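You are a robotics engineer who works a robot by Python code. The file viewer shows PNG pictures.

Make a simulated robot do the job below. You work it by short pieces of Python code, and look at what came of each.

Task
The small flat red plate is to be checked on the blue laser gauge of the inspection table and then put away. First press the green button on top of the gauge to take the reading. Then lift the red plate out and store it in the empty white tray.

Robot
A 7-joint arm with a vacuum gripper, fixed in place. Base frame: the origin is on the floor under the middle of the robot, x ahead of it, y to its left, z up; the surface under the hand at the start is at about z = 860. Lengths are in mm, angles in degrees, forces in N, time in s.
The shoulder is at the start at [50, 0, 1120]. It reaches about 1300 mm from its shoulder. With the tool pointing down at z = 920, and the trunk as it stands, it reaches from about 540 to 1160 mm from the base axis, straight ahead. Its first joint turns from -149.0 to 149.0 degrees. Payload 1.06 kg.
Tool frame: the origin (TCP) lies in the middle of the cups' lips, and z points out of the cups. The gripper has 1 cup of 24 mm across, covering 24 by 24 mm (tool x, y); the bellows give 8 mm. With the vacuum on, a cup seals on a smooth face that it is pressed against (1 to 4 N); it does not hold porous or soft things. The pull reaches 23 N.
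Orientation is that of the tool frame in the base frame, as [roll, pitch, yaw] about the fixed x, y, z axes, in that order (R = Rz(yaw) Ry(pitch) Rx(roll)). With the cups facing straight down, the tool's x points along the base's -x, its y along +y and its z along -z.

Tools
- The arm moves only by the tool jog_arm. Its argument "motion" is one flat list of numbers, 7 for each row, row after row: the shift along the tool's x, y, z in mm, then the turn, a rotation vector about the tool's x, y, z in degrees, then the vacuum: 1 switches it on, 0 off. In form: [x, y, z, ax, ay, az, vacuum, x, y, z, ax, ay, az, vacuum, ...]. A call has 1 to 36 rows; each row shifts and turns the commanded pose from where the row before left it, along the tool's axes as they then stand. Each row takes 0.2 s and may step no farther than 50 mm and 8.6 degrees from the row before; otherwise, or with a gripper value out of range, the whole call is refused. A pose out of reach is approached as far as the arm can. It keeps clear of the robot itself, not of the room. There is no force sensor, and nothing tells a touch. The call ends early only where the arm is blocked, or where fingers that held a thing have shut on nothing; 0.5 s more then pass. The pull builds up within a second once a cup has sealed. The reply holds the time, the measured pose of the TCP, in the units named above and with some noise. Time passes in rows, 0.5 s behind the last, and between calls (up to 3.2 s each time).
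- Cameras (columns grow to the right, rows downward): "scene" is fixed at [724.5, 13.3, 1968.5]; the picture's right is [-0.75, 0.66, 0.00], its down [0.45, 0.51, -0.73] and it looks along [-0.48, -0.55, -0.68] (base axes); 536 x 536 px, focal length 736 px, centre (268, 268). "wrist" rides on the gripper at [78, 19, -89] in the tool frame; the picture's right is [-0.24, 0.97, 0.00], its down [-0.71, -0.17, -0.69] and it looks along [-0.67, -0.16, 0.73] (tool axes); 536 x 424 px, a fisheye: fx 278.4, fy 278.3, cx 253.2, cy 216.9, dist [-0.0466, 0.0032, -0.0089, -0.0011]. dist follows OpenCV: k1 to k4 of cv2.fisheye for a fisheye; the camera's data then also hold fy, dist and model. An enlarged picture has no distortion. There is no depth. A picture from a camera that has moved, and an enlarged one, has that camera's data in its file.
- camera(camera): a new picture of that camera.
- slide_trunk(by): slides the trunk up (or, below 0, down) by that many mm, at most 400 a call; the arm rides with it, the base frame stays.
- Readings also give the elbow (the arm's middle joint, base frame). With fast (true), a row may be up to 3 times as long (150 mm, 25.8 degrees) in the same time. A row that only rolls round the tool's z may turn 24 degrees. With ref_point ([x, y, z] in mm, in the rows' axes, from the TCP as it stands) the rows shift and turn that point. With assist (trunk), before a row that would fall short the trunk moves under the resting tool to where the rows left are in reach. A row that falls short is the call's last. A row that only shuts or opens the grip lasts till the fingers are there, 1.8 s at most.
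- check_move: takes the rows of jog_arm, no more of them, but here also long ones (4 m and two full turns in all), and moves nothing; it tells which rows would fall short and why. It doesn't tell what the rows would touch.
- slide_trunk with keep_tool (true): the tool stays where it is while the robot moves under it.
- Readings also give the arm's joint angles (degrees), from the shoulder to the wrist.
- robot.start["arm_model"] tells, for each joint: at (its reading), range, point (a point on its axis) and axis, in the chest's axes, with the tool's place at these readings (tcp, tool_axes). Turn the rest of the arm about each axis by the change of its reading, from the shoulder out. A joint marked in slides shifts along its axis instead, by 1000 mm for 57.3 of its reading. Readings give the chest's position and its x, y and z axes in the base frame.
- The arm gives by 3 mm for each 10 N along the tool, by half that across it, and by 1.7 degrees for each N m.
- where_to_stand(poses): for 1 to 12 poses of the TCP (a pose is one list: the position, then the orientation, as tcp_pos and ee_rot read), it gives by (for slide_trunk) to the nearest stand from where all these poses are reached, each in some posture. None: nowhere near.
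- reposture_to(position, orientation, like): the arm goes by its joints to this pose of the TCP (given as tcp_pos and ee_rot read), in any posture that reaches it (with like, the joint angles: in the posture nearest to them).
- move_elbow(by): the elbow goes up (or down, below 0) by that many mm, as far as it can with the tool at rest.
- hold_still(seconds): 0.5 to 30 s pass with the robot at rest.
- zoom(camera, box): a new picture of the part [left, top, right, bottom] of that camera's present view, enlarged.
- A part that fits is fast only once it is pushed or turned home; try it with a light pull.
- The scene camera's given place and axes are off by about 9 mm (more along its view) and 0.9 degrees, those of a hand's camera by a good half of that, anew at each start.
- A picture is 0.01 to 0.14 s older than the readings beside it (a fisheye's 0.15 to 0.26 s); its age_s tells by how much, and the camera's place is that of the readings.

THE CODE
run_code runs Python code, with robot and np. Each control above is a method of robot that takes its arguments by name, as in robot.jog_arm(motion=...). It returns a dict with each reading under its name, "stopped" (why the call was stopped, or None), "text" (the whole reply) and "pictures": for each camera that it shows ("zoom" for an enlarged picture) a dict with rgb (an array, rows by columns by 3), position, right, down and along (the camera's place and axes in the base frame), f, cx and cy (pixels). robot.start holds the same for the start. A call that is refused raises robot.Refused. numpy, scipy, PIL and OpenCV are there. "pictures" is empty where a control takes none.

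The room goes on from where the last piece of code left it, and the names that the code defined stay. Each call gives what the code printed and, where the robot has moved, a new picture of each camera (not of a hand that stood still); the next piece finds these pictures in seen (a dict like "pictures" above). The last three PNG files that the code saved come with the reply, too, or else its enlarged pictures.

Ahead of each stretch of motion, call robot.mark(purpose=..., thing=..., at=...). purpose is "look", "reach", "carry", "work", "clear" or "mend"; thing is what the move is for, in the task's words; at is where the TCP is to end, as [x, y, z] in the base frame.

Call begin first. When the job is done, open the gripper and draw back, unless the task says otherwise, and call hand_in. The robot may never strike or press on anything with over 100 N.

Request:
begin()

```text
The code runs in /workdir/runs/start0.
time_s: 0.0
tcp_pos: [-269.8, -733.9, 1276.5]
ee_rot: [-179.9, -0.1, -180.0]
joint angles: [113.5, 113.5, 11.0, 11.6, 0.0, -113.5, -113.5]
elbow: [-235.3, -655.3, 1425.3]
trunk travel left (down, up): [-615.0, 95.0]
chest position: [-0.0, -0.7, 1119.0]
chest axes: [[1.0, -0.0002, 0.0001], [0.0002, 1.0, 0.0001], [-0.0001, -0.0001, 1.0]]
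at 0 s; pictures: scene, wrist
```

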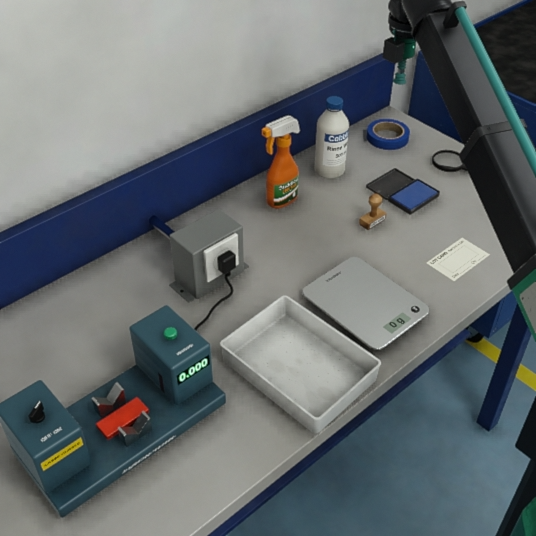

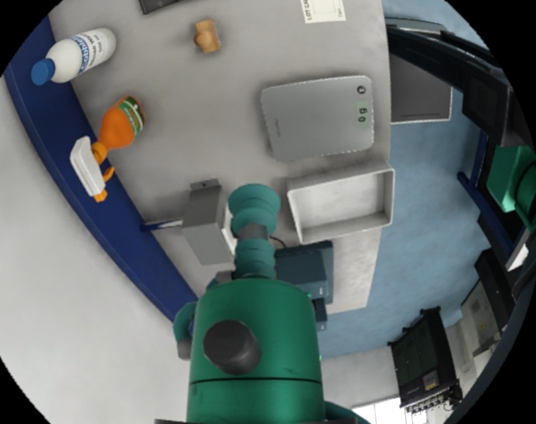

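```python
import json
s=robot.start
for k,v in s.items():
    if k!='pictures': print(k,v)
for k,p in s['pictures'].items():
    print(k,{a:b for a,b in p.items() if a!='rgb'})
z1=robot.zoom(camera='scene',box=[0,290,240,530])
z2=robot.zoom(camera='scene',box=[80,370,170,460])
z3=robot.zoom(camera='scene',box=[125,300,225,400])
for z in (z1,z2,z3):
    print({a:b for a,b in z['pictures']['zoom'].items() if a!='rgb'}, z['pictures']['zoom']['rgb'].shape)
```

```text
stopped None
text time_s: 0.0
tcp_pos: [-269.8, -733.9, 1276.5]
ee_rot: [-179.9, -0.1, -180.0]
joint angles: [113.5, 113.5, 11.0, 11.6, 0.0, -113.5, -113.5]
elbow: [-235.3, -655.3, 1425.3]
trunk travel left (down, up): [-615.0, 95.0]
chest position: [-0.0, -0.7, 1119.0]
chest axes: [[1.0, -0.0002, 0.0001], [0.0002, 1.0, 0.0001], [-0.0001, -0.0001, 1.0]]
time_s 0.0
tcp_pos [-269.8, -733.9, 1276.5]
ee_rot [-179.9, -0.1, -180.0]
joint angles [113.5, 113.5, 11.0, 11.6, 0.0, -113.5, -113.5]
elbow [-235.3, -655.3, 1425.3]
trunk travel left (down, up) [-615.0, 95.0]
chest position [-0.0, -0.7, 1119.0]
chest axes [[1.0, -0.0002, 0.0001], [0.0002, 1.0, 0.0001], [-0.0001, -0.0001, 1.0]]
arm_model {'at': [113.52, 113.54, 10.98, 11.59, 0.0, -113.54, -113.51], 'range': [[-147.0, 147.0], [38.0, 138.0], [0.0, 18.0], [0.0, 18.0], [-164.0, 164.0], [-115.0, 115.0], [-172.0, 172.0]], 'point': [[50.1, 0.1, -129.9], [50.1, 0.1, 0.1], [-151.7, -463.6, 220.4], [-233.0, -650.4, 309.3], [-233.0, -650.4, 309.3], [-269.6, -734.5, 349.2], [-269.6, -734.5, 284.2]], 'axis': [[-0.0001, -0.0001, -1.0], [-0.9169, 0.3991, 0.0001], [-0.3658, -0.8406, 0.3995], [-0.3658, -0.8406, 0.3995], [-0.3658, -0.8406, 0.3995], [-0.9169, 0.3991, 0.0001], [-0.0001, -0.0001, -1.0]], 'slides': [False, False, True, True, False, False, False], 'tcp': [-269.6, -734.5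, 156.2], 'tool_axes': [[-1.0, 0.0003, 0.0001], [0.0003, 1.0, -0.0001], [-0.0001, -0.0001, -1.0]]}
scene {'position': array([ 724.5,   13.3, 1968.5]), 'right': array([-0.7539,  0.657 ,  0.    ]), 'down': array([ 0.4465,  0.5123, -0.7336]), 'along': array([-0.482 , -0.5531, -0.6796]), 'f': 736.3, 'cx': 268.0, 'cy': 268.0, 'age_s': 0.049}
wrist {'position': array([-347.5, -715.3, 1363.8]), 'right': array([0.2361, 0.9717, 0.0014]), 'down': array([ 0.7075, -0.1729,  0.6853]), 'along': array([ 0.6661, -0.1608, -0.7283]), 'f': 278.4, 'cx': 253.2, 'cy': 216.9, 'fy': 278.3, 'dist': array([-0.0466,  0.0032, -0.0089, -0.0011]), 'model': 'fisheye', 'age_s': 0.175}
{'position': array([ 724.5,   13.3, 1968.5]), 'right': array([-0.7539,  0.657 ,  0.    ]), 'down': array([ 0.4465,  0.5123, -0.7336]), 'along': array([-0.482 , -0.5531, -0.6796]), 'f': 1644.5, 'cx': 598.5, 'cy': -49.1, 'age_s': 0.049} (536, 536, 3)
{'position': array([ 724.5,   13.3, 1968.5]), 'right': array([-0.7539,  0.657 ,  0.    ]), 'down': array([ 0.4465,  0.5123, -0.7336]), 'along': array([-0.482 , -0.5531, -0.6796]), 'f': 4385.2, 'cx': 1119.6, 'cy': -607.5, 'age_s': 0.049} (536, 536, 3)
{'position': array([ 724.5,   13.3, 1968.5]), 'right': array([-0.7539,  0.657 ,  0.    ]), 'down': array([ 0.4465,  0.5123, -0.7336]), 'along': array([-0.482 , -0.5531, -0.6796]), 'f': 3946.7, 'cx': 766.5, 'cy': -171.5, 'age_s': 0.049} (536, 536, 3)
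at 0 s; pictures: 002_zoom.png, 003_zoom.png, 004_zoom.png
```

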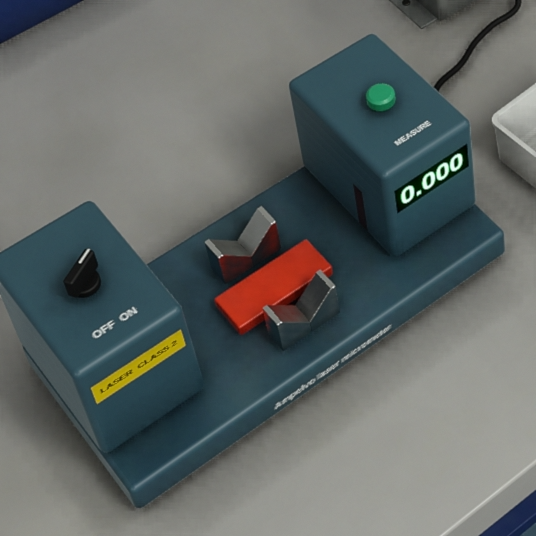

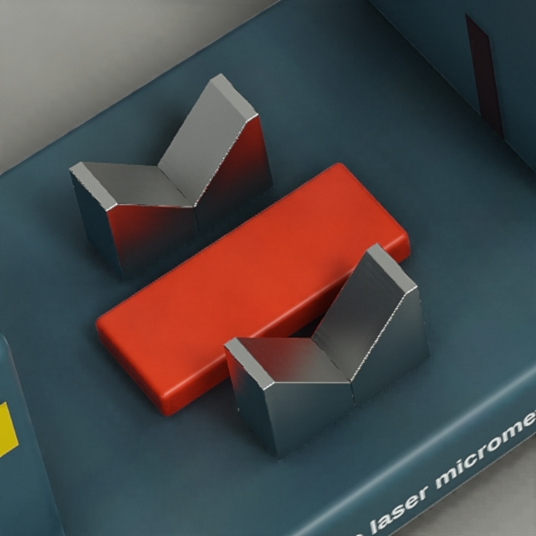

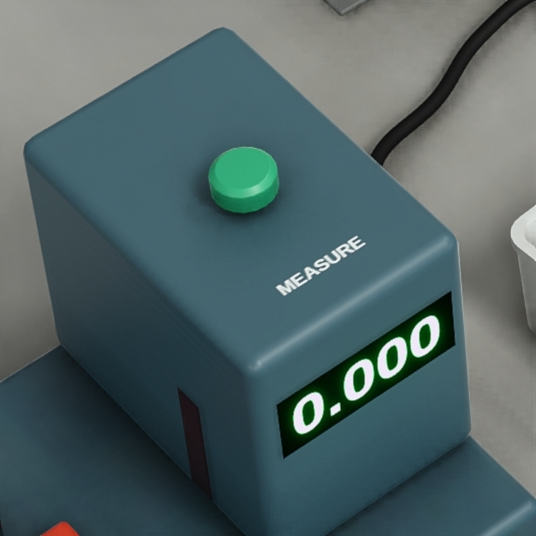

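```python
import cv2
from PIL import Image
from scipy.spatial.transform import Rotation as Rot
def ray(p,u,v):
    if p.get('model')=='fisheye':
        K=np.array([[p['f'],0,p['cx']],[0,p['fy'],p['cy']],[0,0,1]])
        x,y=cv2.fisheye.undistortPoints(np.array([[[u,v]]],float),K,np.array(p['dist'],float))[0,0]
    else:
        x,y=(u-p['cx'])/p['f'],(v-p['cy'])/p.get('fy',p['f'])
    d=x*np.array(p['right'])+y*np.array(p['down'])+np.array(p['along'])
    return np.array(p['position'],float),d/np.linalg.norm(d)
def onz(p,u,v,z):
    o,d=ray(p,u,v); return o+d*(z-o[2])/d[2]
def proj(p,P):
    q=np.array(P,float)-p['position']; c=np.array([q@p['right'],q@p['down'],q@p['along']])
    if p.get('model')=='fisheye':
        K=np.array([[p['f'],0,p['cx']],[0,p['fy'],p['cy']],[0,0,1]])
        return cv2.fisheye.distortPoints(np.array([[c[:2]/c[2]]]),K,np.array(p['dist'],float))[0,0]
    return np.array([p['cx']+p['f']*c[0]/c[2],p['cy']+p.get('fy',p['f'])*c[1]/c[2]])
def tri(rays):
    A=np.zeros((3,3));b=np.zeros(3)
    for o,d in rays:
        M=np.eye(3)-np.outer(d,d);A+=M;b+=M@o
    P=np.linalg.solve(A,b)
    return P,[np.linalg.norm(np.cross(P-o,d)) for o,d in rays]
np.set_printoptions(precision=1,suppress=True)
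S0=s['pictures']['scene'];W0=s['pictures']['wrist']
Z1,Z2,Z3=[z['pictures']['zoom'] for z in (z1,z2,z3)]
Z4=robot.zoom(camera='scene',box=[210,250,440,480])['pictures']['zoom']
Z5=robot.zoom(camera='wrist',box=[240,60,430,250])['pictures']['zoom']
Z6=robot.zoom(camera='wrist',box=[250,220,370,340])['pictures']['zoom']
for z in (Z5,Z6): print({a:b for a,b in z.items() if a!='rgb'},z['rgb'].shape)
```

```text
{'position': array([-347.5, -715.3, 1363.8]), 'right': array([0.2, 1. , 0. ]), 'down': array([ 0.7, -0.2,  0.7]), 'along': array([ 0.7, -0.2, -0.7]), 'f': 555.2, 'cx': 29.8, 'cy': 452.9, 'age_s': 0.175} (536, 536, 3)
{'position': array([-347.5, -715.3, 1363.8]), 'right': array([0.2, 1. , 0. ]), 'down': array([ 0.7, -0.2,  0.7]), 'along': array([ 0.7, -0.2, -0.7]), 'f': 1055.5, 'cx': 14.8, 'cy': -11.7, 'age_s': 0.175} (536, 536, 3)
at 0 s; pictures: 005_zoom.png, 006_zoom.png, 007_zoom.png
```

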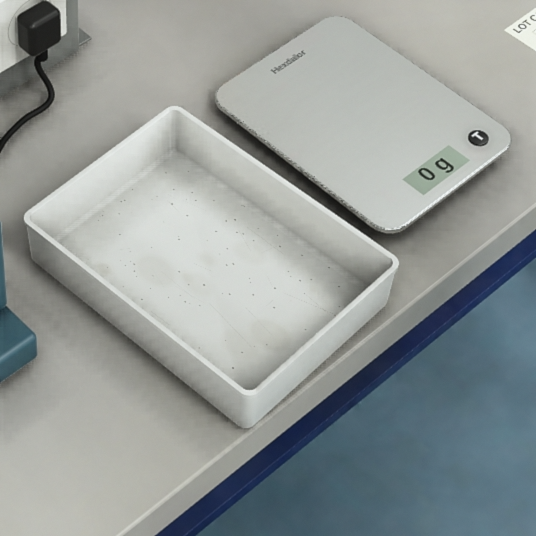

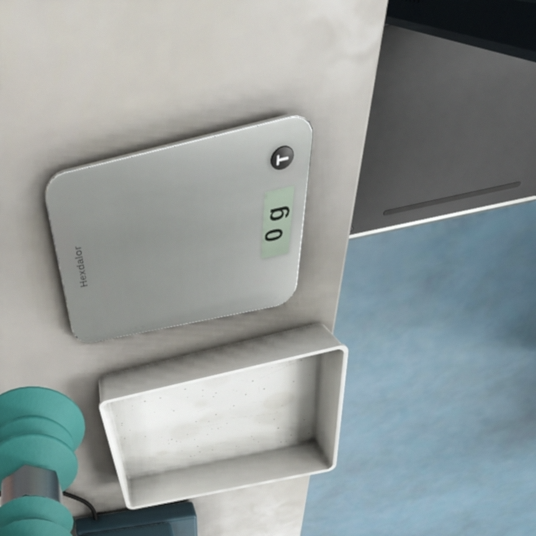

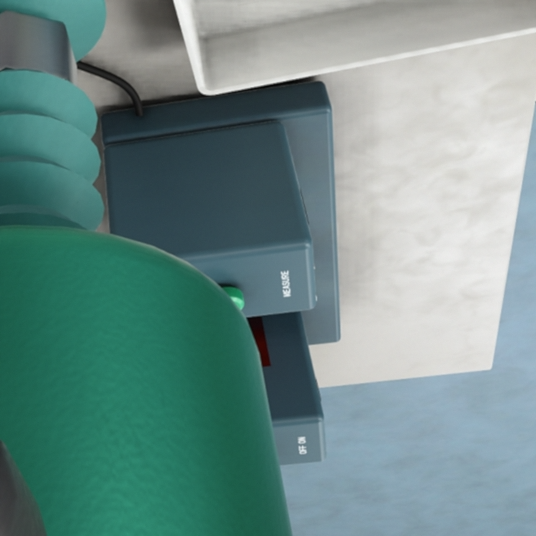

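```python
pairs={
'T':((Z4,478,138),(Z5,282,158)),
'tray_-x-y':((Z4,175,106),(Z5,100,403)),
'tray_-x+y':((Z4,397,260),(Z5,347,347)),
'tray_+x+y':((Z4,250,393),(Z5,334,469)),
'tray_+x-y':((Z4,25,215),(Z5,130,507)),
'measure':((Z3,321,266),(Z6,286,284)),
'offon':((Z1,115,323),(Z6,302.5,446)),
'Hex':((Z4,289,62),(Z5,81,266)),
'0':((Z4,427,174),(Z5,274,235)),
}
for k,v in pairs.items():
    print(k,*tri([ray(*a) for a in v]))
for z in (980,990,1000,1010): print(z,onz(Z3,244,173,z))
for z in (880,890,900,910): print(z,[onz(Z2,*a,z) for a in [(95,322),(340,162),(410,236),(167,401)]])
```

```text
T [-176.7 -563.1  903.9] [np.float64(5.712525609865106), np.float64(5.712525609865251)]
tray_-x-y [  10.9 -738.   926.4] [np.float64(12.023852680085865), np.float64(12.023852680086053)]
tray_-x+y [  -6.  -503.5  928.3] [np.float64(6.118266444759303), np.float64(6.1182664447594215)]
tray_+x+y [ 165.7 -491.1  922.2] [np.float64(5.935709401608056), np.float64(5.935709401608223)]
tray_+x-y [ 183.1 -727.4  921.7] [np.float64(12.633882357864355), np.float64(12.633882357864527)]
measure [ 283.6 -696.6 1005. ] [np.float64(10.569397592283437), np.float64(10.56939759228328)]
offon [ 540.9 -697.5 1000.6] [np.float64(8.843640901985168), np.float64(8.843640901985076)]
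Hex [-123.4 -731.9  900.9] [np.float64(12.04004880131934), np.float64(12.040048801319198)]
0 [-114.9 -564.9  900.1] [np.float64(6.321878405254729), np.float64(6.321878405254593)]
980 [ 268.3 -778.1  980. ]
990 [ 272.9 -770.1  990. ]
1000 [ 277.5 -762.1 1000. ]
1010 [ 282.1 -754.1 1010. ]
880 [array([ 449.2, -766.2,  880. ]), array([ 361.4, -767.7,  880. ]), array([ 360.9, -730.6,  880. ]), array([ 447.9, -728.4,  880. ])]
890 [array([ 451.7, -759. ,  890. ]), array([ 364.8, -760.6,  890. ]), array([ 364.3, -723.7,  890. ]), array([ 450.5, -721.5,  890. ])]
900 [array([ 454.3, -751.9,  900. ]), array([ 368.1, -753.4,  900. ]), array([ 367.6, -716.9,  900. ]), array([ 453. , -714.7,  900. ])]
910 [array([ 456.8, -744.7,  910. ]), array([ 371.4, -746.2,  910. ]), array([ 371. , -710.1,  910. ]), array([ 455.5, -707.9,  910. ])]
at 0 s; pictures: none, as the robot has not moved
```

```python
Z7=robot.zoom(camera='scene',box=[350,0,460,110])['pictures']['zoom']
Z8=robot.zoom(camera='wrist',box=[203,167,303,267])['pictures']['zoom']
print(proj(Z7,s['tcp_pos']),proj(Z8,s['tcp_pos']),Z7['f'],Z8['f'],Z8['cx'],Z8['cy'])
```

```text
[281.5 465.8] [270.7 247. ] 3587.9 1455.2 268.9 267.1
at 0 s; pictures: 008_zoom.png, 009_zoom.png
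```

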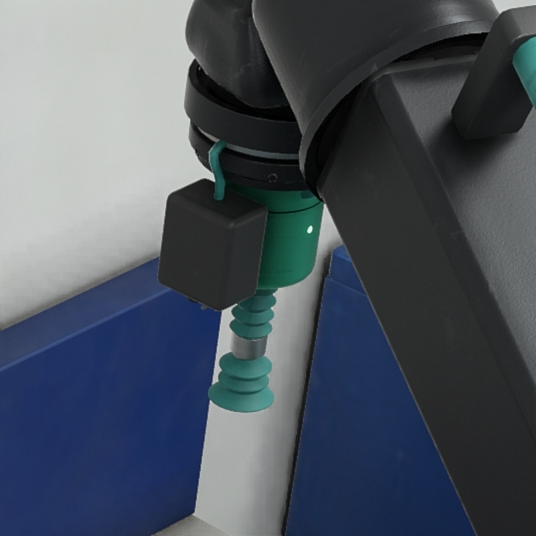

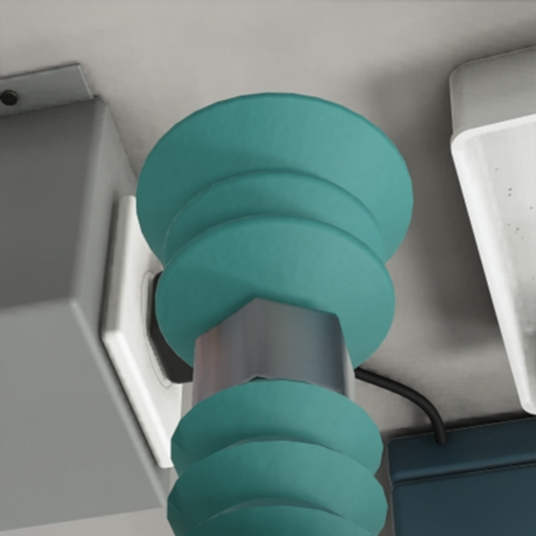

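```python
from scipy.optimize import least_squares
from scipy.spatial.transform import Slerp
def RR(e): return Rot.from_euler('xyz',e,degrees=True)
def camR(p): return np.array([p['right'],p['down'],p['along']]).T
def sample(n=8):
    rs=[robot.camera(camera='wrist') for _ in range(n)]
    return rs
rs=sample(5)
for r in rs:
    print(r.get('time_s'),r.get('tcp_pos'),r.get('ee_rot'),r['pictures']['wrist']['position'],list(r['pictures']['wrist']['along']))
print(rs[0]['text'])
```

```text
None None None [-347.5 -715.3 1363.8] [np.float64(0.6661), np.float64(-0.1608), np.float64(-0.7283)]
None None None [-347.5 -715.3 1363.8] [np.float64(0.6661), np.float64(-0.1608), np.float64(-0.7283)]
None None None [-347.5 -715.3 1363.8] [np.float64(0.6661), np.float64(-0.1608), np.float64(-0.7283)]
None None None [-347.5 -715.3 1363.8] [np.float64(0.6661), np.float64(-0.1608), np.float64(-0.7283)]
None None None [-347.5 -715.3 1363.8] [np.float64(0.6661), np.float64(-0.1608), np.float64(-0.7283)]
taken
at 0 s; pictures: none, as the robot has not moved
```

```python
# observations: name -> list of (kind, pic, u, v, sigma_px, pose id)
obs={k:[('s',*v[0]),('w',*v[1])] for k,v in pairs.items()}
tcp_obs=[(Z7,241,394,np.array([-269.7,-734.3,1275.6]))]
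cup_obs=[(Z8,275,199,np.array([-269.7,-734.3,1275.3]))]
def adj(p,x):
    q=dict(p); R=camR(p); q['position']=np.array(p['position'])+R@x[:3]
    R2=R@Rot.from_rotvec(np.radians(x[3:6])).as_matrix()
    q['right'],q['down'],q['along']=R2.T; return q
def res_ray(p,u,v,P):
    o,d=ray(p,u,v); e=(P-o)-d*((P-o)@d); return e
def bundle(verbose=True,extra=None):
    names=list(obs)
    x0=np.concatenate([np.zeros(12)]+[tri([ray(*a[1:4]) for a in obs[k]])[0] for k in names])
    def f(x):
        r=[x[:2]/6,x[2:3]/10,x[3:6]/0.6,x[6:9]/3.5,x[9:12]/0.35]
        for i,k in enumerate(names):
            P=x[12+3*i:15+3*i]
            for a in obs[k]:
                r.append(res_ray(adj(a[1],x[:6] if a[0]=='s' else x[6:12]),a[2],a[3],P)/(a[4] if len(a)>4 else 1.2))
        for p,u,v,P in tcp_obs: r.append(res_ray(adj(p,x[:6]),u,v,P)/0.8)
        for p,u,v,P in cup_obs: r.append(res_ray(adj(p,x[6:12]),u,v,P)/0.6)
        if extra: r.append(extra({k:x[12+3*i:15+3*i] for i,k in enumerate(names)}))
        return np.concatenate(r)
    o=least_squares(f,x0)
    x=o.x; sd=np.sqrt(np.diag(np.linalg.pinv(o.jac.T@o.jac)))
    pts={k:x[12+3*i:15+3*i] for i,k in enumerate(names)}
    if verbose:
        print('cost',o.cost,'scene',np.round(x[:6],2).tolist(),'wrist',np.round(x[6:12],2).tolist())
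        for i,k in enumerate(names):
            print(k,pts[k],'sd',sd[12+3*i:15+3*i],'res',np.array([np.linalg.norm(res_ray(adj(a[1],x[:6] if a[0]=='s' else x[6:12]),a[2],a[3],pts[k])) for a in obs[k]]))
    return x[:6],x[6:12],pts
xs,xw,pts=bundle()
zt=pts['measure'][2]
print('button',onz(adj(Z3,xs),244,173,zt+9))
for z in (880,890,900): print(z,[onz(adj(Z2,xs),*a,z) for a in [(95,322),(340,162),(410,236),(167,401)]])
```

```text
cost 6.557716944859561 scene [1.1, 3.76, 6.49, -0.8, 0.47, 0.72] wrist [-1.06, 3.31, -5.5, -0.06, 0.17, -0.08]
T [-170.9 -547.5  880.8] sd [2.8 2.6 3.6] res [0.5 0.5]
tray_-x-y [  17.8 -727.4  913.1] sd [2.9 2.7 3.5] res [0. 0.]
tray_-x+y [   4.6 -487.4  914.9] sd [3.2 3.1 3.4] res [0. 0.]
tray_+x+y [ 176.8 -476.9  914.4] sd [4.  3.6 3.8] res [0.7 0.7]
tray_+x-y [ 190.  -716.6  913.8] sd [3.8 3.3 3.9] res [1.4 1.4]
measure [ 289.9 -685.7 1000.9] sd [4.2 3.4 3.6] res [0.1 0.1]
offon [ 543.9 -687.8 1000.5] sd [5.8 4.5 4.8] res [0.1 0.1]
Hex [-118.3 -721.8  880.2] sd [2.6 2.4 3.7] res [0.4 0.4]
0 [-107.2 -549.7  880.3] sd [2.9 2.7 3.6] res [0.6 0.6]
button [ 288.7 -726.5 1009.9]
880 [array([ 452.9, -742.6,  880. ]), array([ 366.8, -742.2,  880. ]), array([ 366.8, -705.8,  880. ]), array([ 452.1, -705.5,  880. ])]
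890 [array([ 455.4, -735.6,  890. ]), array([ 370.1, -735.2,  890. ]), array([ 370.1, -699.2,  890. ]), array([ 454.6, -698.9,  890. ])]
900 [array([ 457.9, -728.7,  900. ]), array([ 373.4, -728.2,  900. ]), array([ 373.3, -692.5,  900. ]), array([ 457.1, -692.3,  900. ])]
at 0 s; pictures: none, as the robot has not moved
```

```python
Rwork=Rot.from_matrix(np.array([[0,1,0],[1,0,0],[0,0,-1]]).T)   # tool x -> +y, tool y -> +x
print(Rwork.as_euler('xyz',degrees=True))
cmdP=np.array([-269.7,-734.3,1275.6]); cmdR=RR([180,0,180])
def rows_from(P0,R0,Ps,Rs,vac):
    rows=[];P,R=np.array(P0,float),R0
    for i,(p,r) in enumerate(zip(Ps,Rs)):
        d=R.inv().apply(np.array(p)-P); a=np.degrees((R.inv()*r).as_rotvec())
        rows+= [float(v) for v in d]+[float(v) for v in a]+[int(vac[i] if hasattr(vac,'__len__') else vac)]
        P,R=np.array(p,float),r
    return rows
def ease(n):
    t=np.arange(1,n+1)/n; return 0.5-0.5*np.cos(np.pi*t)
def bez(C,fr):
    from math import comb
    C=np.array(C,float);m=len(C)-1;t=np.linspace(0,1,1001)
    B=sum(comb(m,i)*((1-t)**(m-i)*t**i)[:,None]*C[i] for i in range(m+1))
    L=np.r_[0,np.cumsum(np.linalg.norm(np.diff(B,axis=0),axis=1))]
    return np.array([np.interp(fr*L[-1],L,B[:,k]) for k in range(3)]).T
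goal=np.array([289,-726,1065.])
n=22;fr=ease(n)
Ps=bez([cmdP,[230,-727,1200],goal],fr)
Rs=Slerp([0,1],Rot.concatenate([cmdR,Rwork]))(fr)
rows=rows_from(cmdP,cmdR,Ps,Rs,0)
A=np.array(rows).reshape(-1,7);print(np.linalg.norm(A[:,:3],axis=1).max(),np.linalg.norm(A[:,3:6],axis=1).max())
print(robot.check_move(motion=rows)['text'])
e=list(Rwork.as_euler('xyz',degrees=True))
print(robot.where_to_stand(poses=[[289,-726,1000]+e,[413,-717,888]+e,[97,-602,870]+e,[413,-717,1060]+e,[97,-602,1060]+e])['text'])
```

```text
[180.   0.  90.]
43.6226421913962 6.4041677222978395
every row is in reach
by: 0.0
at 0 s; pictures: scene, wrist
```

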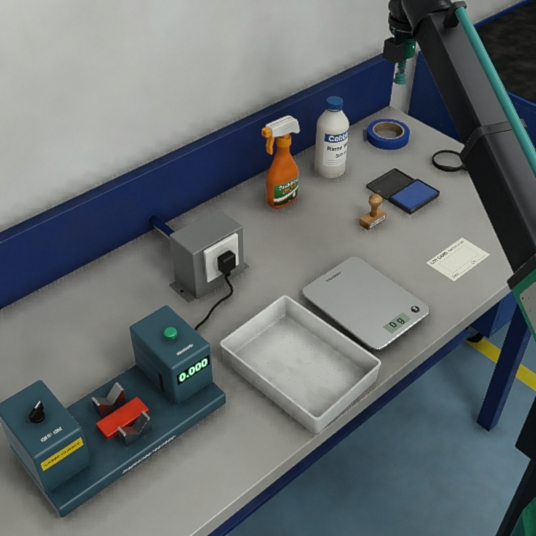

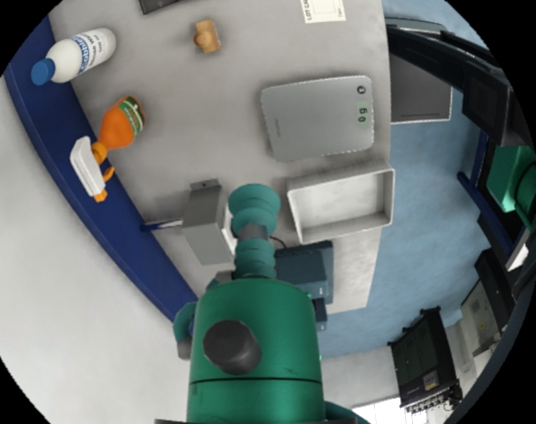

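```python
robot.mark(purpose='reach',thing='green button',at=goal.tolist())
r1=robot.jog_arm(motion=rows);print(r1['text'])
cmdP,cmdR=goal.copy(),Rwork
```

```text
time_s: 4.8
tcp_pos: [288.8, -727.7, 1065.5]
ee_rot: [179.8, 0.1, 90.2]
joint angles: [71.8, 100.3, 8.3, 8.8, 0.0, -100.2, 18.0]
elbow: [257.1, -635.2, 1241.2]
joints allow a turn about the tool's z of: [150.0, -190.0]
trunk travel left (down, up): [-615.0, 95.0]
chest position: [0.1, -0.7, 1119.0]
chest axes: [[1.0, 0.0, 0.0], [0.0, 1.0, 0.0], [0.0, 0.0, 1.0]]
at 5 s; pictures: scene, wrist
```

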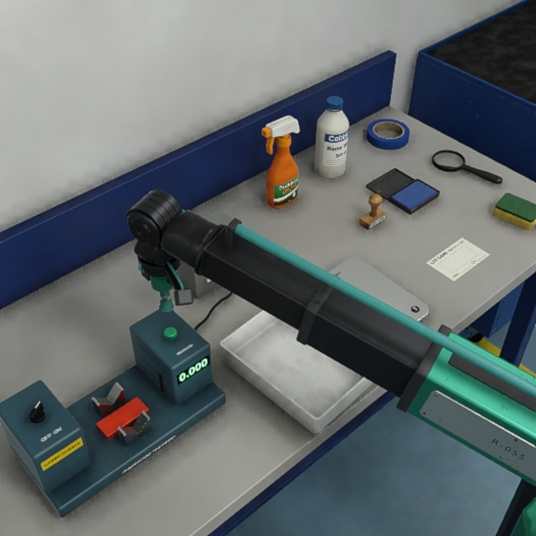

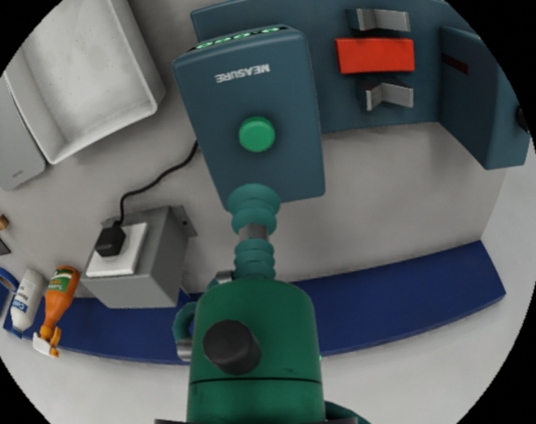

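```python
W1=seen['wrist'];print(W1['position'],camR(W1).round(4).tolist())
Za=robot.zoom(camera='scene',box=[120,260,220,360])['pictures']['zoom']
Zb=robot.zoom(camera='wrist',box=[195,50,315,170])['pictures']['zoom']
Zc=robot.zoom(camera='wrist',box=[315,0,435,120])['pictures']['zoom']
print(proj(adj(Za,xs),r1['tcp_pos']))
```

```text
[ 307.6 -649.3 1153.6] [[0.9727, -0.1689, -0.159], [-0.232, -0.707, -0.6681], [0.0003, 0.6867, -0.7269]]
[251.3 266.4]
at 5 s; pictures: 020_zoom.png, 021_zoom.png, 022_zoom.png
```

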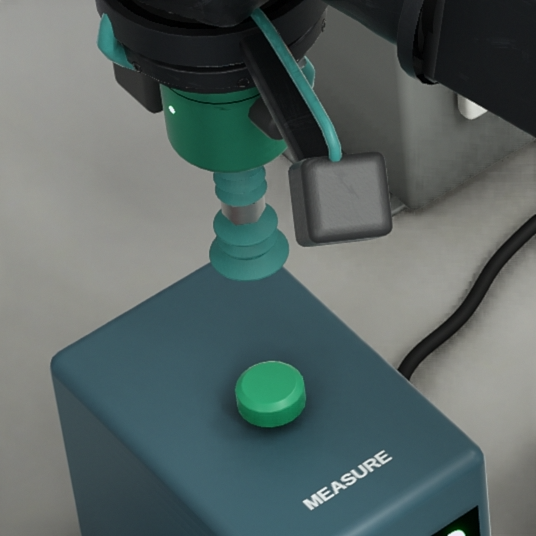

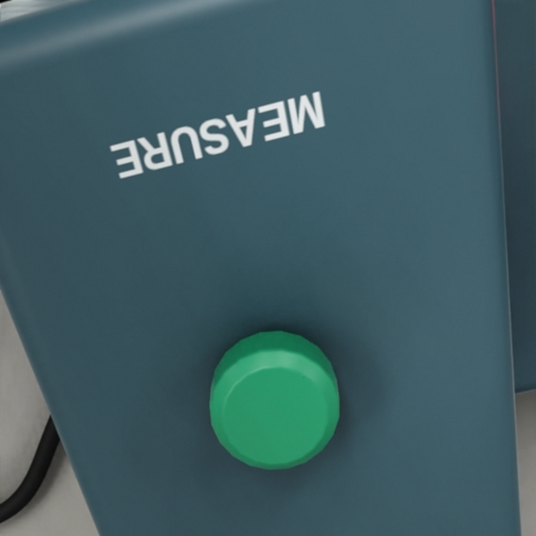

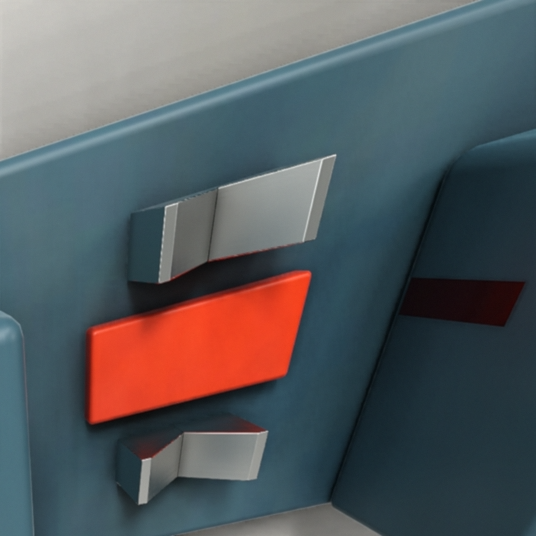

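```python
obs['measure'].append(('w',Zb,219,135,0.6))
obs['button']=[('s',Za,270.5,385,0.5),('w',Zb,274,414,0.5)]
for k,a,b in [('F+x-y',(70,169),(256,479)),('F+x+y',(108,211),(268,431)),('F-x-y',(221,74),(138,504)),('F-x+y',(259,115),(141,460)),
 ('Fv-y',(159,166),(178,477)),('Fv+y',(196,207),(183,433)),
 ('N+x-y',(224,345),(315,239)),('N+x+y',(264,390),(336,154)),('N-x-y',(377,243),(159,282)),('N-x+y',(418,287),(165,207)),
 ('Nv-y',(313,337),(208,261)),('Nv+y',(351,381),(218,187)),
 ('P+x-y',(95,322),(288,375)),('P-x-y',(340,161),(88,425)),('P-x+y',(411,236),(89,329)),('P+x+y',(167,401),(312,270))]:
    obs[k]=[('s',Z2,*a,1.0),('w',Zc,*b,1.0)]
obs['tray_-x-y'].append(('w',W1,51,164,2.0));obs['tray_+x-y'].append(('w',W1,157,109,2.0))
tcp_obs.append((Za,249,251,np.array([288.8,-727.2,1065.0])))
xs,xw,pts=bundle()
print(np.mean([pts[k] for k in pts if k[0]=='P'],axis=0))
print('button dia',np.linalg.norm(onz(adj(Zb,xw),209,402,pts['button'][2]-2)-onz(adj(Zb,xw),340,402,pts['button'][2]-2)))
print('cup dia',np.linalg.norm(onz(adj(Za,xs),209,254,1065)-onz(adj(Za,xs),289,248,1065)))
```

```text
cost 10.596454275118562 scene [2.18, 5.73, -1.43, -0.87, 0.45, 0.34] wrist [-1.71, 3.72, -7.77, 0.16, 0.37, -0.29]
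T [-173.3 -545.   877.7] sd [1.5 1.4 1.9] res [0.5 0.5]
tray_-x-y [  18.  -725.3  909.6] sd [1.4 1.2 1.7] res [0.2 0.3 0.5]
tray_-x+y [   3.3 -483.7  911.9] sd [1.5 1.5 1.8] res [0. 0.]
tray_+x+y [ 176.6 -472.3  911. ] sd [1.6 1.5 2.2] res [0.6 0.6]
tray_+x-y [ 191.9 -713.7  909.4] sd [1.3 1.3 2.1] res [1.3 1.2 2. ]
measure [ 292.2 -682.4  997.4] sd [0.8 1.2 2.3] res [0.6 0.1 0.2]
offon [ 547.4 -683.   996.4] sd [1.6 1.9 3. ] res [0.2 0.2]
Hex [-119.3 -720.4  876.4] sd [1.4 1.3 2.1] res [0.2 0.2]
0 [-109.  -546.9  877.1] sd [1.5 1.4 1.8] res [0.6 0.6]
button [ 291.7 -722.1 1008.9] sd [0.9 1.8 2.8] res [0.2 0.2]
F+x-y [ 445.3 -753.4  924.8] sd [1.2 1.8 2.5] res [0.1 0.1]
F+x+y [ 445.1 -733.2  925.2] sd [1.2 1.7 2.4] res [0. 0.]
F-x-y [ 393.6 -753.   925. ] sd [1.1 1.9 2.8] res [0.3 0.3]
F-x+y [ 393.4 -733.4  924.4] sd [1.1 1.8 2.7] res [0.2 0.2]
Fv-y [ 419.4 -752.8  903.7] sd [1.2 1.8 2.7] res [0.2 0.2]
Fv+y [ 419.2 -733.2  903.3] sd [1.2 1.7 2.7] res [0. 0.]
N+x-y [ 445.4 -672.8  925.1] sd [1.2 1.5 2.3] res [0. 0.]
N+x+y [ 445.3 -652.9  925.3] sd [1.2 1.5 2.2] res [0.1 0.1]
N-x-y [ 393.8 -672.5  925.6] sd [1.1 1.5 2.5] res [0.1 0.1]
N-x+y [ 393.6 -653.   924.9] sd [1.1 1.5 2.4] res [0.1 0.1]
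Nv-y [ 419.2 -672.5  904. ] sd [1.1 1.5 2.4] res [0.2 0.2]
Nv+y [ 419.4 -652.8  904. ] sd [1.1 1.5 2.4] res [0. 0.]
P+x-y [ 462.2 -720.3  900.8] sd [1.3 1.7 2.5] res [0.1 0.1]
P-x-y [ 376.8 -721.1  899.5] sd [1.  1.7 2.9] res [0.3 0.3]
P-x+y [ 376.5 -684.6  899.9] sd [1.1 1.6 2.7] res [0.5 0.5]
P+x+y [ 461.3 -684.6  900.4] sd [1.3 1.6 2.4] res [0.5 0.5]
[ 419.2 -702.7  900.1]
button dia 22.02171488723377
cup dia 24.909088299500464
at 5 s; pictures: none, as the robot has not moved
```

```python
cmdP=np.array([288.7,-727.3,1065.2])
B=pts['button'].copy()
Ps=[[289.7,-725.6,1056],[291,-723.2,1038],[B[0],B[1],1021],[B[0],B[1],1010],[B[0],B[1],1003],[B[0],B[1],999],[B[0],B[1],997]]
rows=rows_from(cmdP,cmdR,Ps,[Rwork]*len(Ps),0)
robot.mark(purpose='work',thing='green button',at=[float(v) for v in Ps[-1]])
r2=robot.jog_arm(motion=rows);print(r2['text']);cmdP=np.array(Ps[-1],float)
Zd=robot.zoom(camera='scene',box=[125,295,225,395])['pictures']['zoom']
Ze=robot.zoom(camera='wrist',box=[203,167,303,267])['pictures']['zoom']
```

```text
time_s: 6.6
tcp_pos: [293.0, -721.0, 999.2]
ee_rot: [179.8, 0.1, 90.2]
joint angles: [71.4, 95.5, 7.9, 8.4, 0.0, -95.3, 18.4]
elbow: [262.7, -626.5, 1182.6]
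joints allow a turn about the tool's z of: [150.0, -190.0]
trunk travel left (down, up): [-615.0, 95.0]
chest position: [-0.0, -0.3, 1119.1]
chest axes: [[1.0, 0.0001, 0.0001], [-0.0001, 1.0, -0.0003], [-0.0001, 0.0003, 1.0]]
at 7 s; pictures: scene, wrist, 024_zoom.png, 025_zoom.png
```

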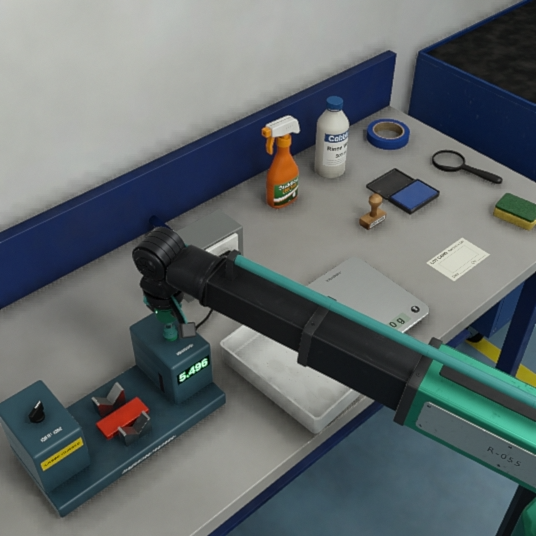

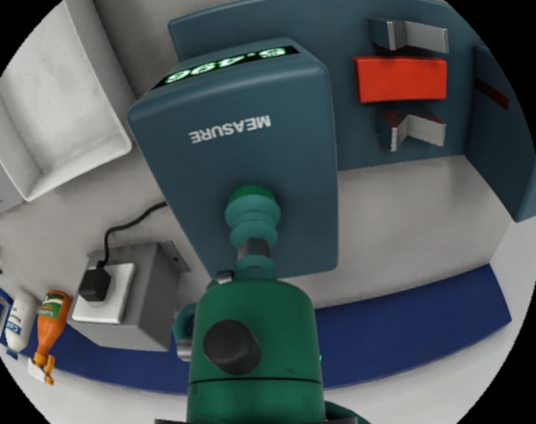

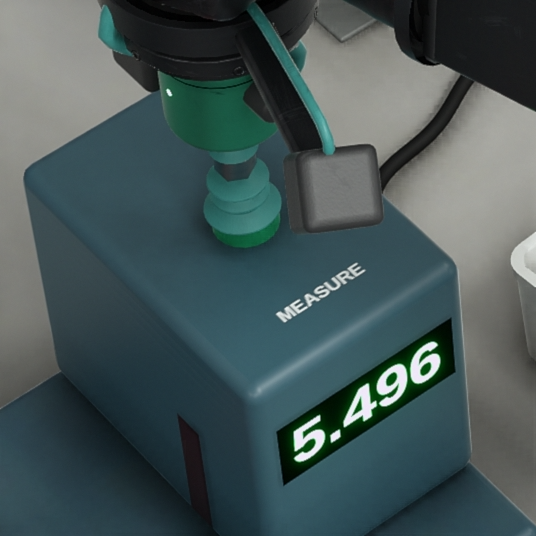

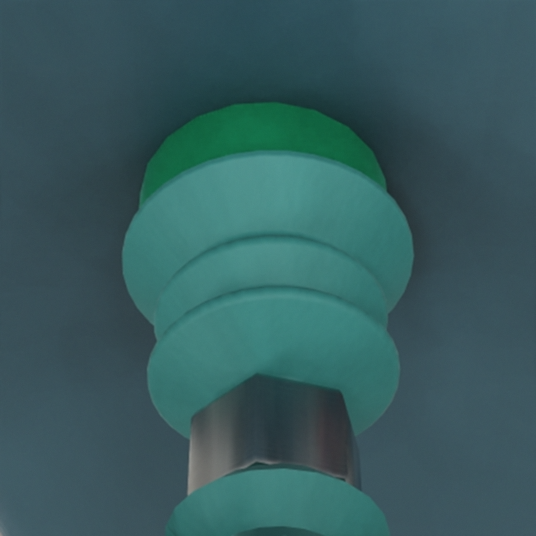

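```python
W2=seen['wrist'];print(W2['position'])
Zf=robot.zoom(camera='wrist',box=[325,10,475,160])['pictures']['zoom']
Zg=robot.zoom(camera='wrist',box=[170,70,290,190])['pictures']['zoom']
for k in pts:
    if k[0] in 'FNP': print(k,proj(adj(Zf,xw),pts[k]))
print(proj(adj(Zg,xw),pts['measure']))
```

```text
[ 310.7 -642.3 1089.2]
F+x-y [180.1 503.7]
F+x+y [192.1 473.2]
F-x-y [ 96.8 519.6]
F-x+y [100.8 491.8]
Fv-y [122.4 497.8]
Fv+y [128.  470.1]
N+x-y [242.7 341.2]
N+x+y [267.5 277.3]
N-x-y [123.1 372.3]
N-x+y [131.5 317.2]
Nv-y [155.1 354.4]
Nv+y [167.4 301.5]
P+x-y [204.3 432. ]
P-x-y [ 62.2 464.7]
P-x+y [ 66.3 401.8]
P+x+y [228.9 360.1]
[292.9 289.2]
at 7 s; pictures: 027_zoom.png, 028_zoom.png
```

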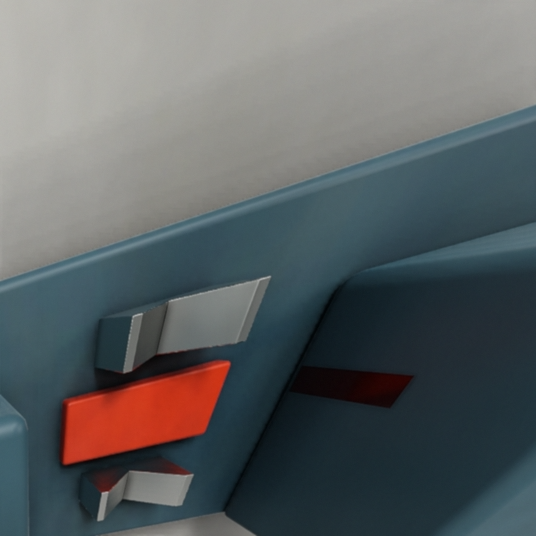

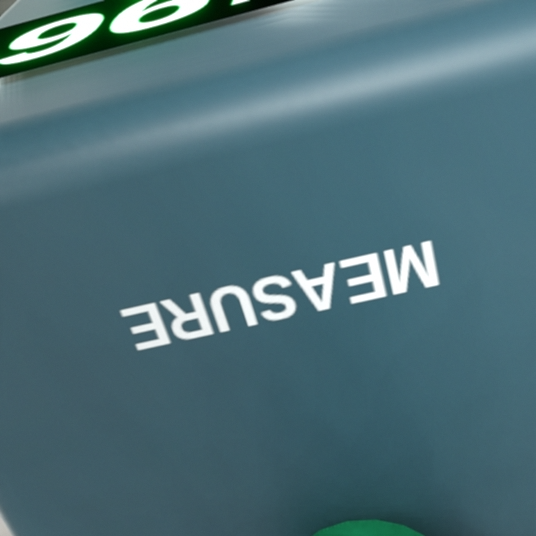

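```python
PC=np.mean([pts[k] for k in pts if k[0]=='P'],axis=0)
goal=np.array([PC[0]-0.5,PC[1]-1,938.])
n=11;fr=ease(n)
Ps=bez([cmdP,[cmdP[0],cmdP[1],1065],[goal[0]-25,goal[1],1070],[goal[0],goal[1],1050],goal],fr)
print(Ps)
rows=rows_from(cmdP,cmdR,Ps,[Rwork]*n,0)
A=np.array(rows).reshape(-1,7);print(np.linalg.norm(A[:,:3],axis=1).max())
c=robot.check_move(motion=rows)['text'];print(c)
if c.startswith('every'):
    robot.mark(purpose='reach',thing='red plate',at=goal.tolist())
    r3=robot.jog_arm(motion=rows);print(r3['text']);cmdP=goal.copy()
    Zh=robot.zoom(camera='wrist',box=[150,50,360,260])['pictures']['zoom']
    Zi=robot.zoom(camera='scene',box=[20,250,240,470])['pictures']['zoom']
```

```text
[[ 291.9 -722.  1001.9]
 [ 295.  -721.5 1015.9]
 [ 307.5 -719.3 1034.4]
 [ 332.2 -715.2 1048.9]
 [ 364.6 -710.1 1051.9]
 [ 394.9 -706.  1037. ]
 [ 411.1 -704.2 1008.4]
 [ 416.7 -703.7  979.9]
 [ 418.4 -703.7  957.3]
 [ 418.7 -703.7  942.9]
 [ 418.7 -703.7  938. ]]
34.01325873264945
every row is in reach
time_s: 9.3
tcp_pos: [418.7, -701.4, 937.8]
ee_rot: [179.8, 0.1, 90.2]
joint angles: [62.3, 90.8, 8.7, 9.2, 0.0, -90.7, 27.5]
elbow: [371.6, -613.0, 1130.2]
joints allow a turn about the tool's z of: [140.0, -200.0]
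trunk travel left (down, up): [-615.0, 95.0]
chest position: [0.1, -0.7, 1119.0]
chest axes: [[1.0, 0.0, 0.0], [0.0, 1.0, 0.0001], [0.0, -0.0001, 1.0]]
at 9 s; pictures: scene, wrist, 031_zoom.png, 032_zoom.png
```

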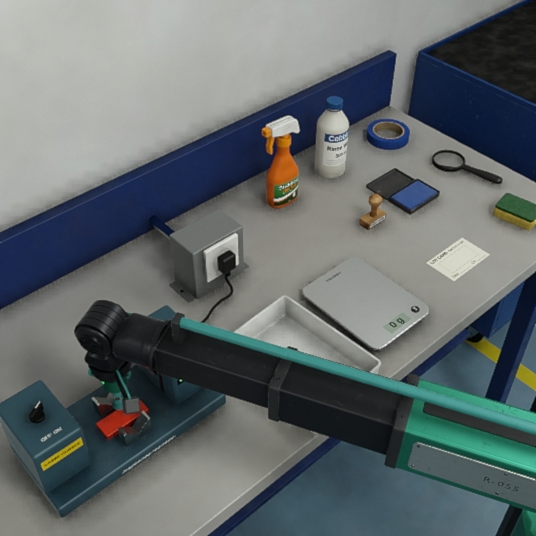

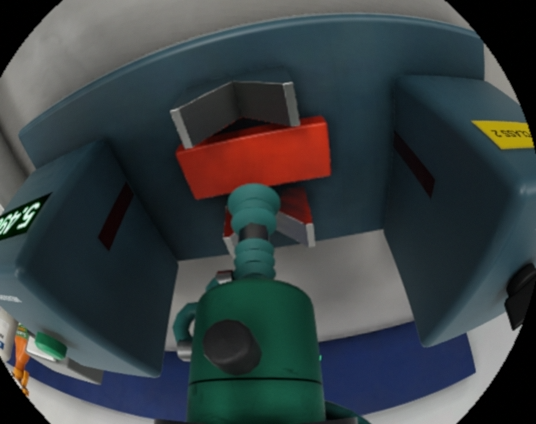

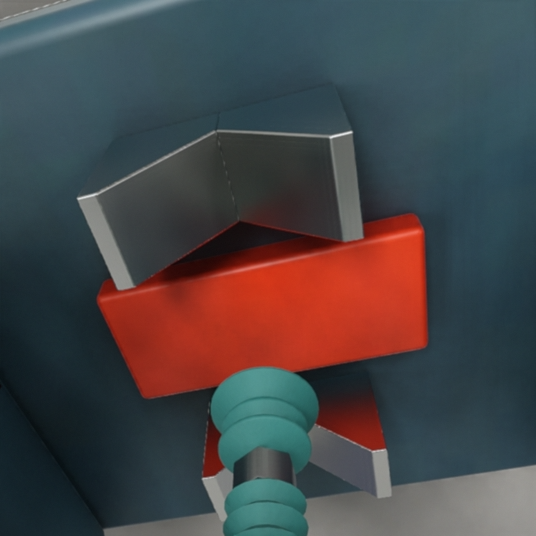

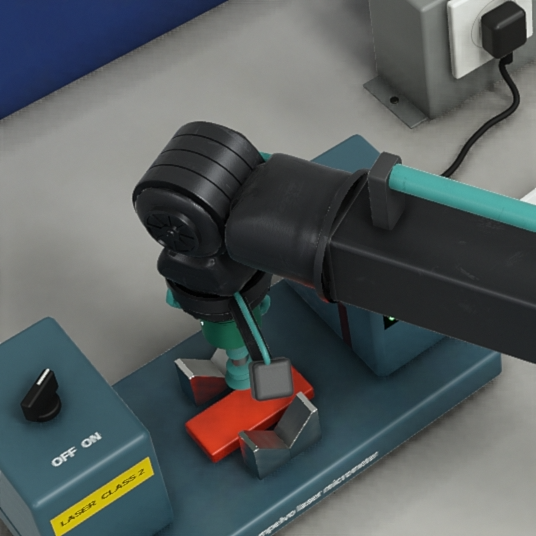

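```python
W3=seen['wrist'];print(W3['position'])
for k,b in [('N-x+y',(78,199)),('N-x-y',(119,290)),('Nv+y',(217,131)),('Nv-y',(239,220)),('N+x+y',(353,132)),('N+x-y',(363,239)),('F+x+y',(387,449)),('F+x-y',(391,496)),
  ('P-x+y',(96,298)),('P-x-y',(143,399)),('P+x+y',(426,226)),('P+x-y',(428,348))]:
    obs[k].append(('w',Zh,*b,0.7))
obs['measure'].append(('w',Zg,281,295,0.7))
xs,xw,pts=bundle()
PC=np.mean([pts[k] for k in pts if k[0]=='P'],axis=0);print(PC)
# plate thickness: bottom of +x+y corner in scene zoom
for z in (886,888,890,892): print(z,onz(adj(Z2,xs),167,417,z),onz(adj(Z2,xs),278,458,z))
```

```text
[ 435.5 -623.7 1027.2]
cost 14.569748135594393 scene [0.47, 8.87, 2.68, -0.71, 0.53, 0.34] wrist [-1.3, 3.36, -7.59, 0.07, 0.31, -0.44]
T [-173.7 -546.1  878.4] sd [1.3 1.3 1.7] res [0.6 0.6]
tray_-x-y [  17.5 -725.7  910.4] sd [1.2 1.1 1.6] res [0.3 0.4 0.2]
tray_-x+y [   2.7 -484.9  912.2] sd [1.3 1.3 1.6] res [0.2 0.2]
tray_+x+y [ 175.8 -473.3  911.4] sd [1.4 1.4 1.9] res [0.4 0.4]
tray_+x-y [ 191.3 -713.9  910.3] sd [1.2 1.3 1.9] res [1.4 1.1 2.7]
measure [ 291.8 -682.3  998.2] sd [0.7 1.2 1.9] res [0.8 0.2 0.6 0.5]
offon [ 545.9 -682.6  997.4] sd [1.4 1.9 2.5] res [0.3 0.3]
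Hex [-119.7 -721.   877.6] sd [1.3 1.2 1.9] res [0. 0.]
0 [-109.5 -548.   877.7] sd [1.3 1.3 1.7] res [0.7 0.7]
button [ 292.  -720.4 1011.8] sd [0.8 1.6 2.3] res [0.4 0.4]
F+x-y [ 443.7 -752.5  926.5] sd [0.8 1.7 1.9] res [0.4 0.2 0.2]
F+x+y [ 443.8 -732.5  926.7] sd [0.8 1.6 2. ] res [0.1 0.1 0. ]
F-x-y [ 392.6 -752.   927.1] sd [0.9 1.8 2.5] res [0.3 0.3]
F-x+y [ 392.4 -732.6  926.4] sd [0.9 1.7 2.4] res [0.2 0.2]
Fv-y [ 418.1 -751.9  905.7] sd [1.  1.8 2.4] res [0.1 0.1]
Fv+y [ 417.9 -732.4  905.2] sd [1.  1.7 2.4] res [0. 0.]
N+x-y [ 443.8 -672.7  926.4] sd [0.8 1.4 2.1] res [0.2 0.1 0.2]
N+x+y [ 443.9 -652.9  926.5] sd [0.8 1.4 2.1] res [0.  0.1 0.1]
N-x-y [ 392.5 -672.   927.4] sd [0.8 1.4 2. ] res [0.3 0.2 0.2]
N-x+y [ 392.3 -652.8  926.9] sd [0.8 1.3 2. ] res [0.4 0.4 0.2]
Nv-y [ 417.9 -672.   905.5] sd [0.8 1.4 2.1] res [0.  0.5 0.3]
Nv+y [ 418.  -652.6  905.5] sd [0.8 1.3 2.1] res [0.1 0.1 0.1]
P+x-y [ 460.3 -719.8  902.5] sd [0.8 1.6 2.1] res [0.4 0.3 0.3]
P-x-y [ 375.5 -720.   902.3] sd [0.8 1.5 2. ] res [0.7 0.1 0.3]
P-x+y [ 375.5 -684.5  901.9] sd [0.8 1.4 2. ] res [0.2 0.7 0.3]
P+x+y [ 460.2 -684.4  901.9] sd [0.8 1.5 2.2] res [0.7 0.4 0.4]
[ 417.9 -702.2  902.1]
886 [ 458.6 -689.9  886. ] [ 442.5 -657.5  886. ]
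888 [ 459.1 -688.6  888. ] [ 443.  -656.3  888. ]
890 [ 459.6 -687.3  890. ] [ 443.5 -655.   890. ]
892 [ 460.  -685.9  892. ] [ 444.1 -653.8  892. ]
at 9 s; pictures: none, as the robot has not moved
```

```python
cmdP=np.array([417.8,-701.7,938.])
Ps=[[PC[0],PC[1],z] for z in (930,915,904,899,897,897,897)]
rows=rows_from(cmdP,cmdR,Ps,[Rwork]*len(Ps),[0,0,0,1,1,1,1])
robot.mark(purpose='reach',thing='red plate',at=[float(v) for v in Ps[-1]])
r4=robot.jog_arm(motion=rows);print(r4['text']);cmdP=np.array(Ps[-1],float)
Zj=robot.zoom(camera='wrist',box=[203,167,303,267])['pictures']['zoom']
Zk=robot.zoom(camera='scene',box=[80,370,170,460])['pictures']['zoom']
```

```text
time_s: 10.8
tcp_pos: [418.5, -703.0, 900.7]
ee_rot: [179.8, 0.2, 90.2]
joint angles: [62.3, 88.1, 8.8, 9.2, 0.0, -87.9, 27.5]
elbow: [371.4, -613.9, 1093.7]
joints allow a turn about the tool's z of: [140.0, -200.0]
trunk travel left (down, up): [-615.0, 95.0]
chest position: [-0.3, -0.2, 1119.1]
chest axes: [[1.0, -0.0002, 0.0004], [0.0002, 1.0, -0.0004], [-0.0004, 0.0004, 1.0]]
at 11 s; pictures: scene, wrist, 035_zoom.png, 036_zoom.png
```

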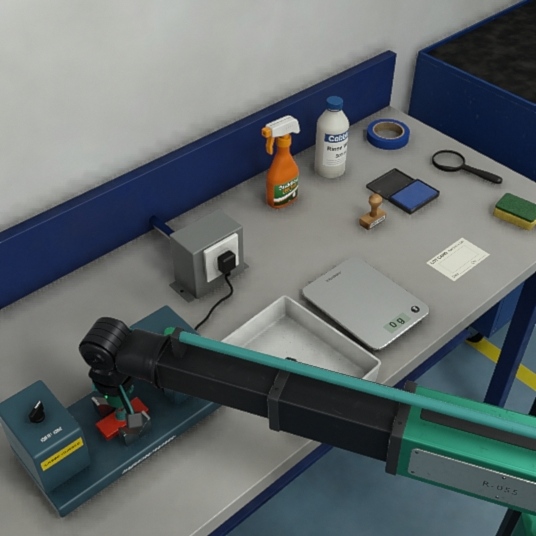

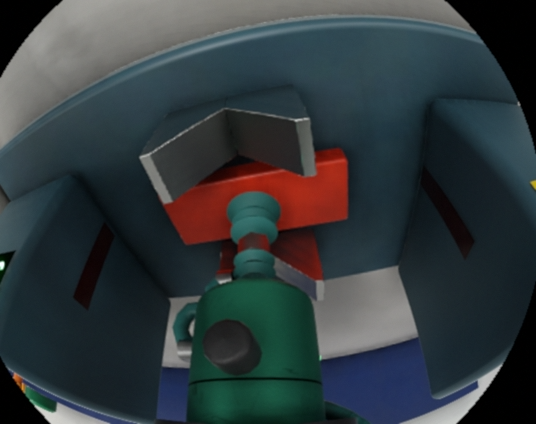

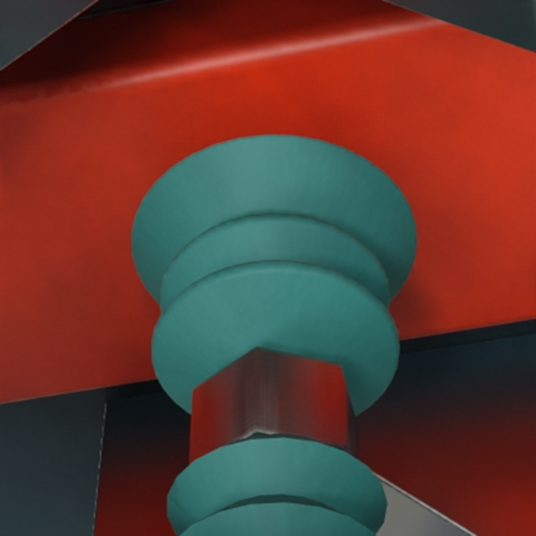

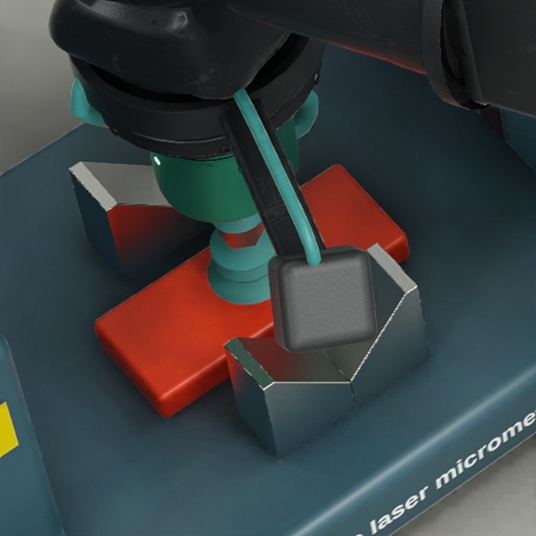

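```python
W4=seen['wrist'];print(W4['position'])
Ps=[[PC[0],PC[1],z] for z in (902,913,932,950,960)]
rows=rows_from(cmdP,cmdR,Ps,[Rwork]*len(Ps),1)
robot.mark(purpose='carry',thing='red plate',at=[float(v) for v in Ps[-1]])
r5=robot.jog_arm(motion=rows);print(r5['text']);cmdP=np.array(Ps[-1],float)
Zl=robot.zoom(camera='wrist',box=[130,100,380,330])['pictures']['zoom']
Zm=robot.zoom(camera='scene',box=[70,350,180,460])['pictures']['zoom']
```

```text
[ 436.7 -624.   988.8]
time_s: 12.3
tcp_pos: [419.1, -703.8, 960.6]
ee_rot: [179.8, 0.1, 90.2]
joint angles: [62.3, 92.4, 8.8, 9.2, 0.0, -92.3, 27.5]
elbow: [370.8, -613.0, 1148.7]
joints allow a turn about the tool's z of: [140.0, -200.0]
trunk travel left (down, up): [-615.0, 95.0]
chest position: [-0.0, -0.6, 1119.0]
chest axes: [[1.0, 0.0, 0.0001], [0.0, 1.0, 0.0], [-0.0001, 0.0, 1.0]]
at 12 s; pictures: scene, wrist, 039_zoom.png, 040_zoom.png
```

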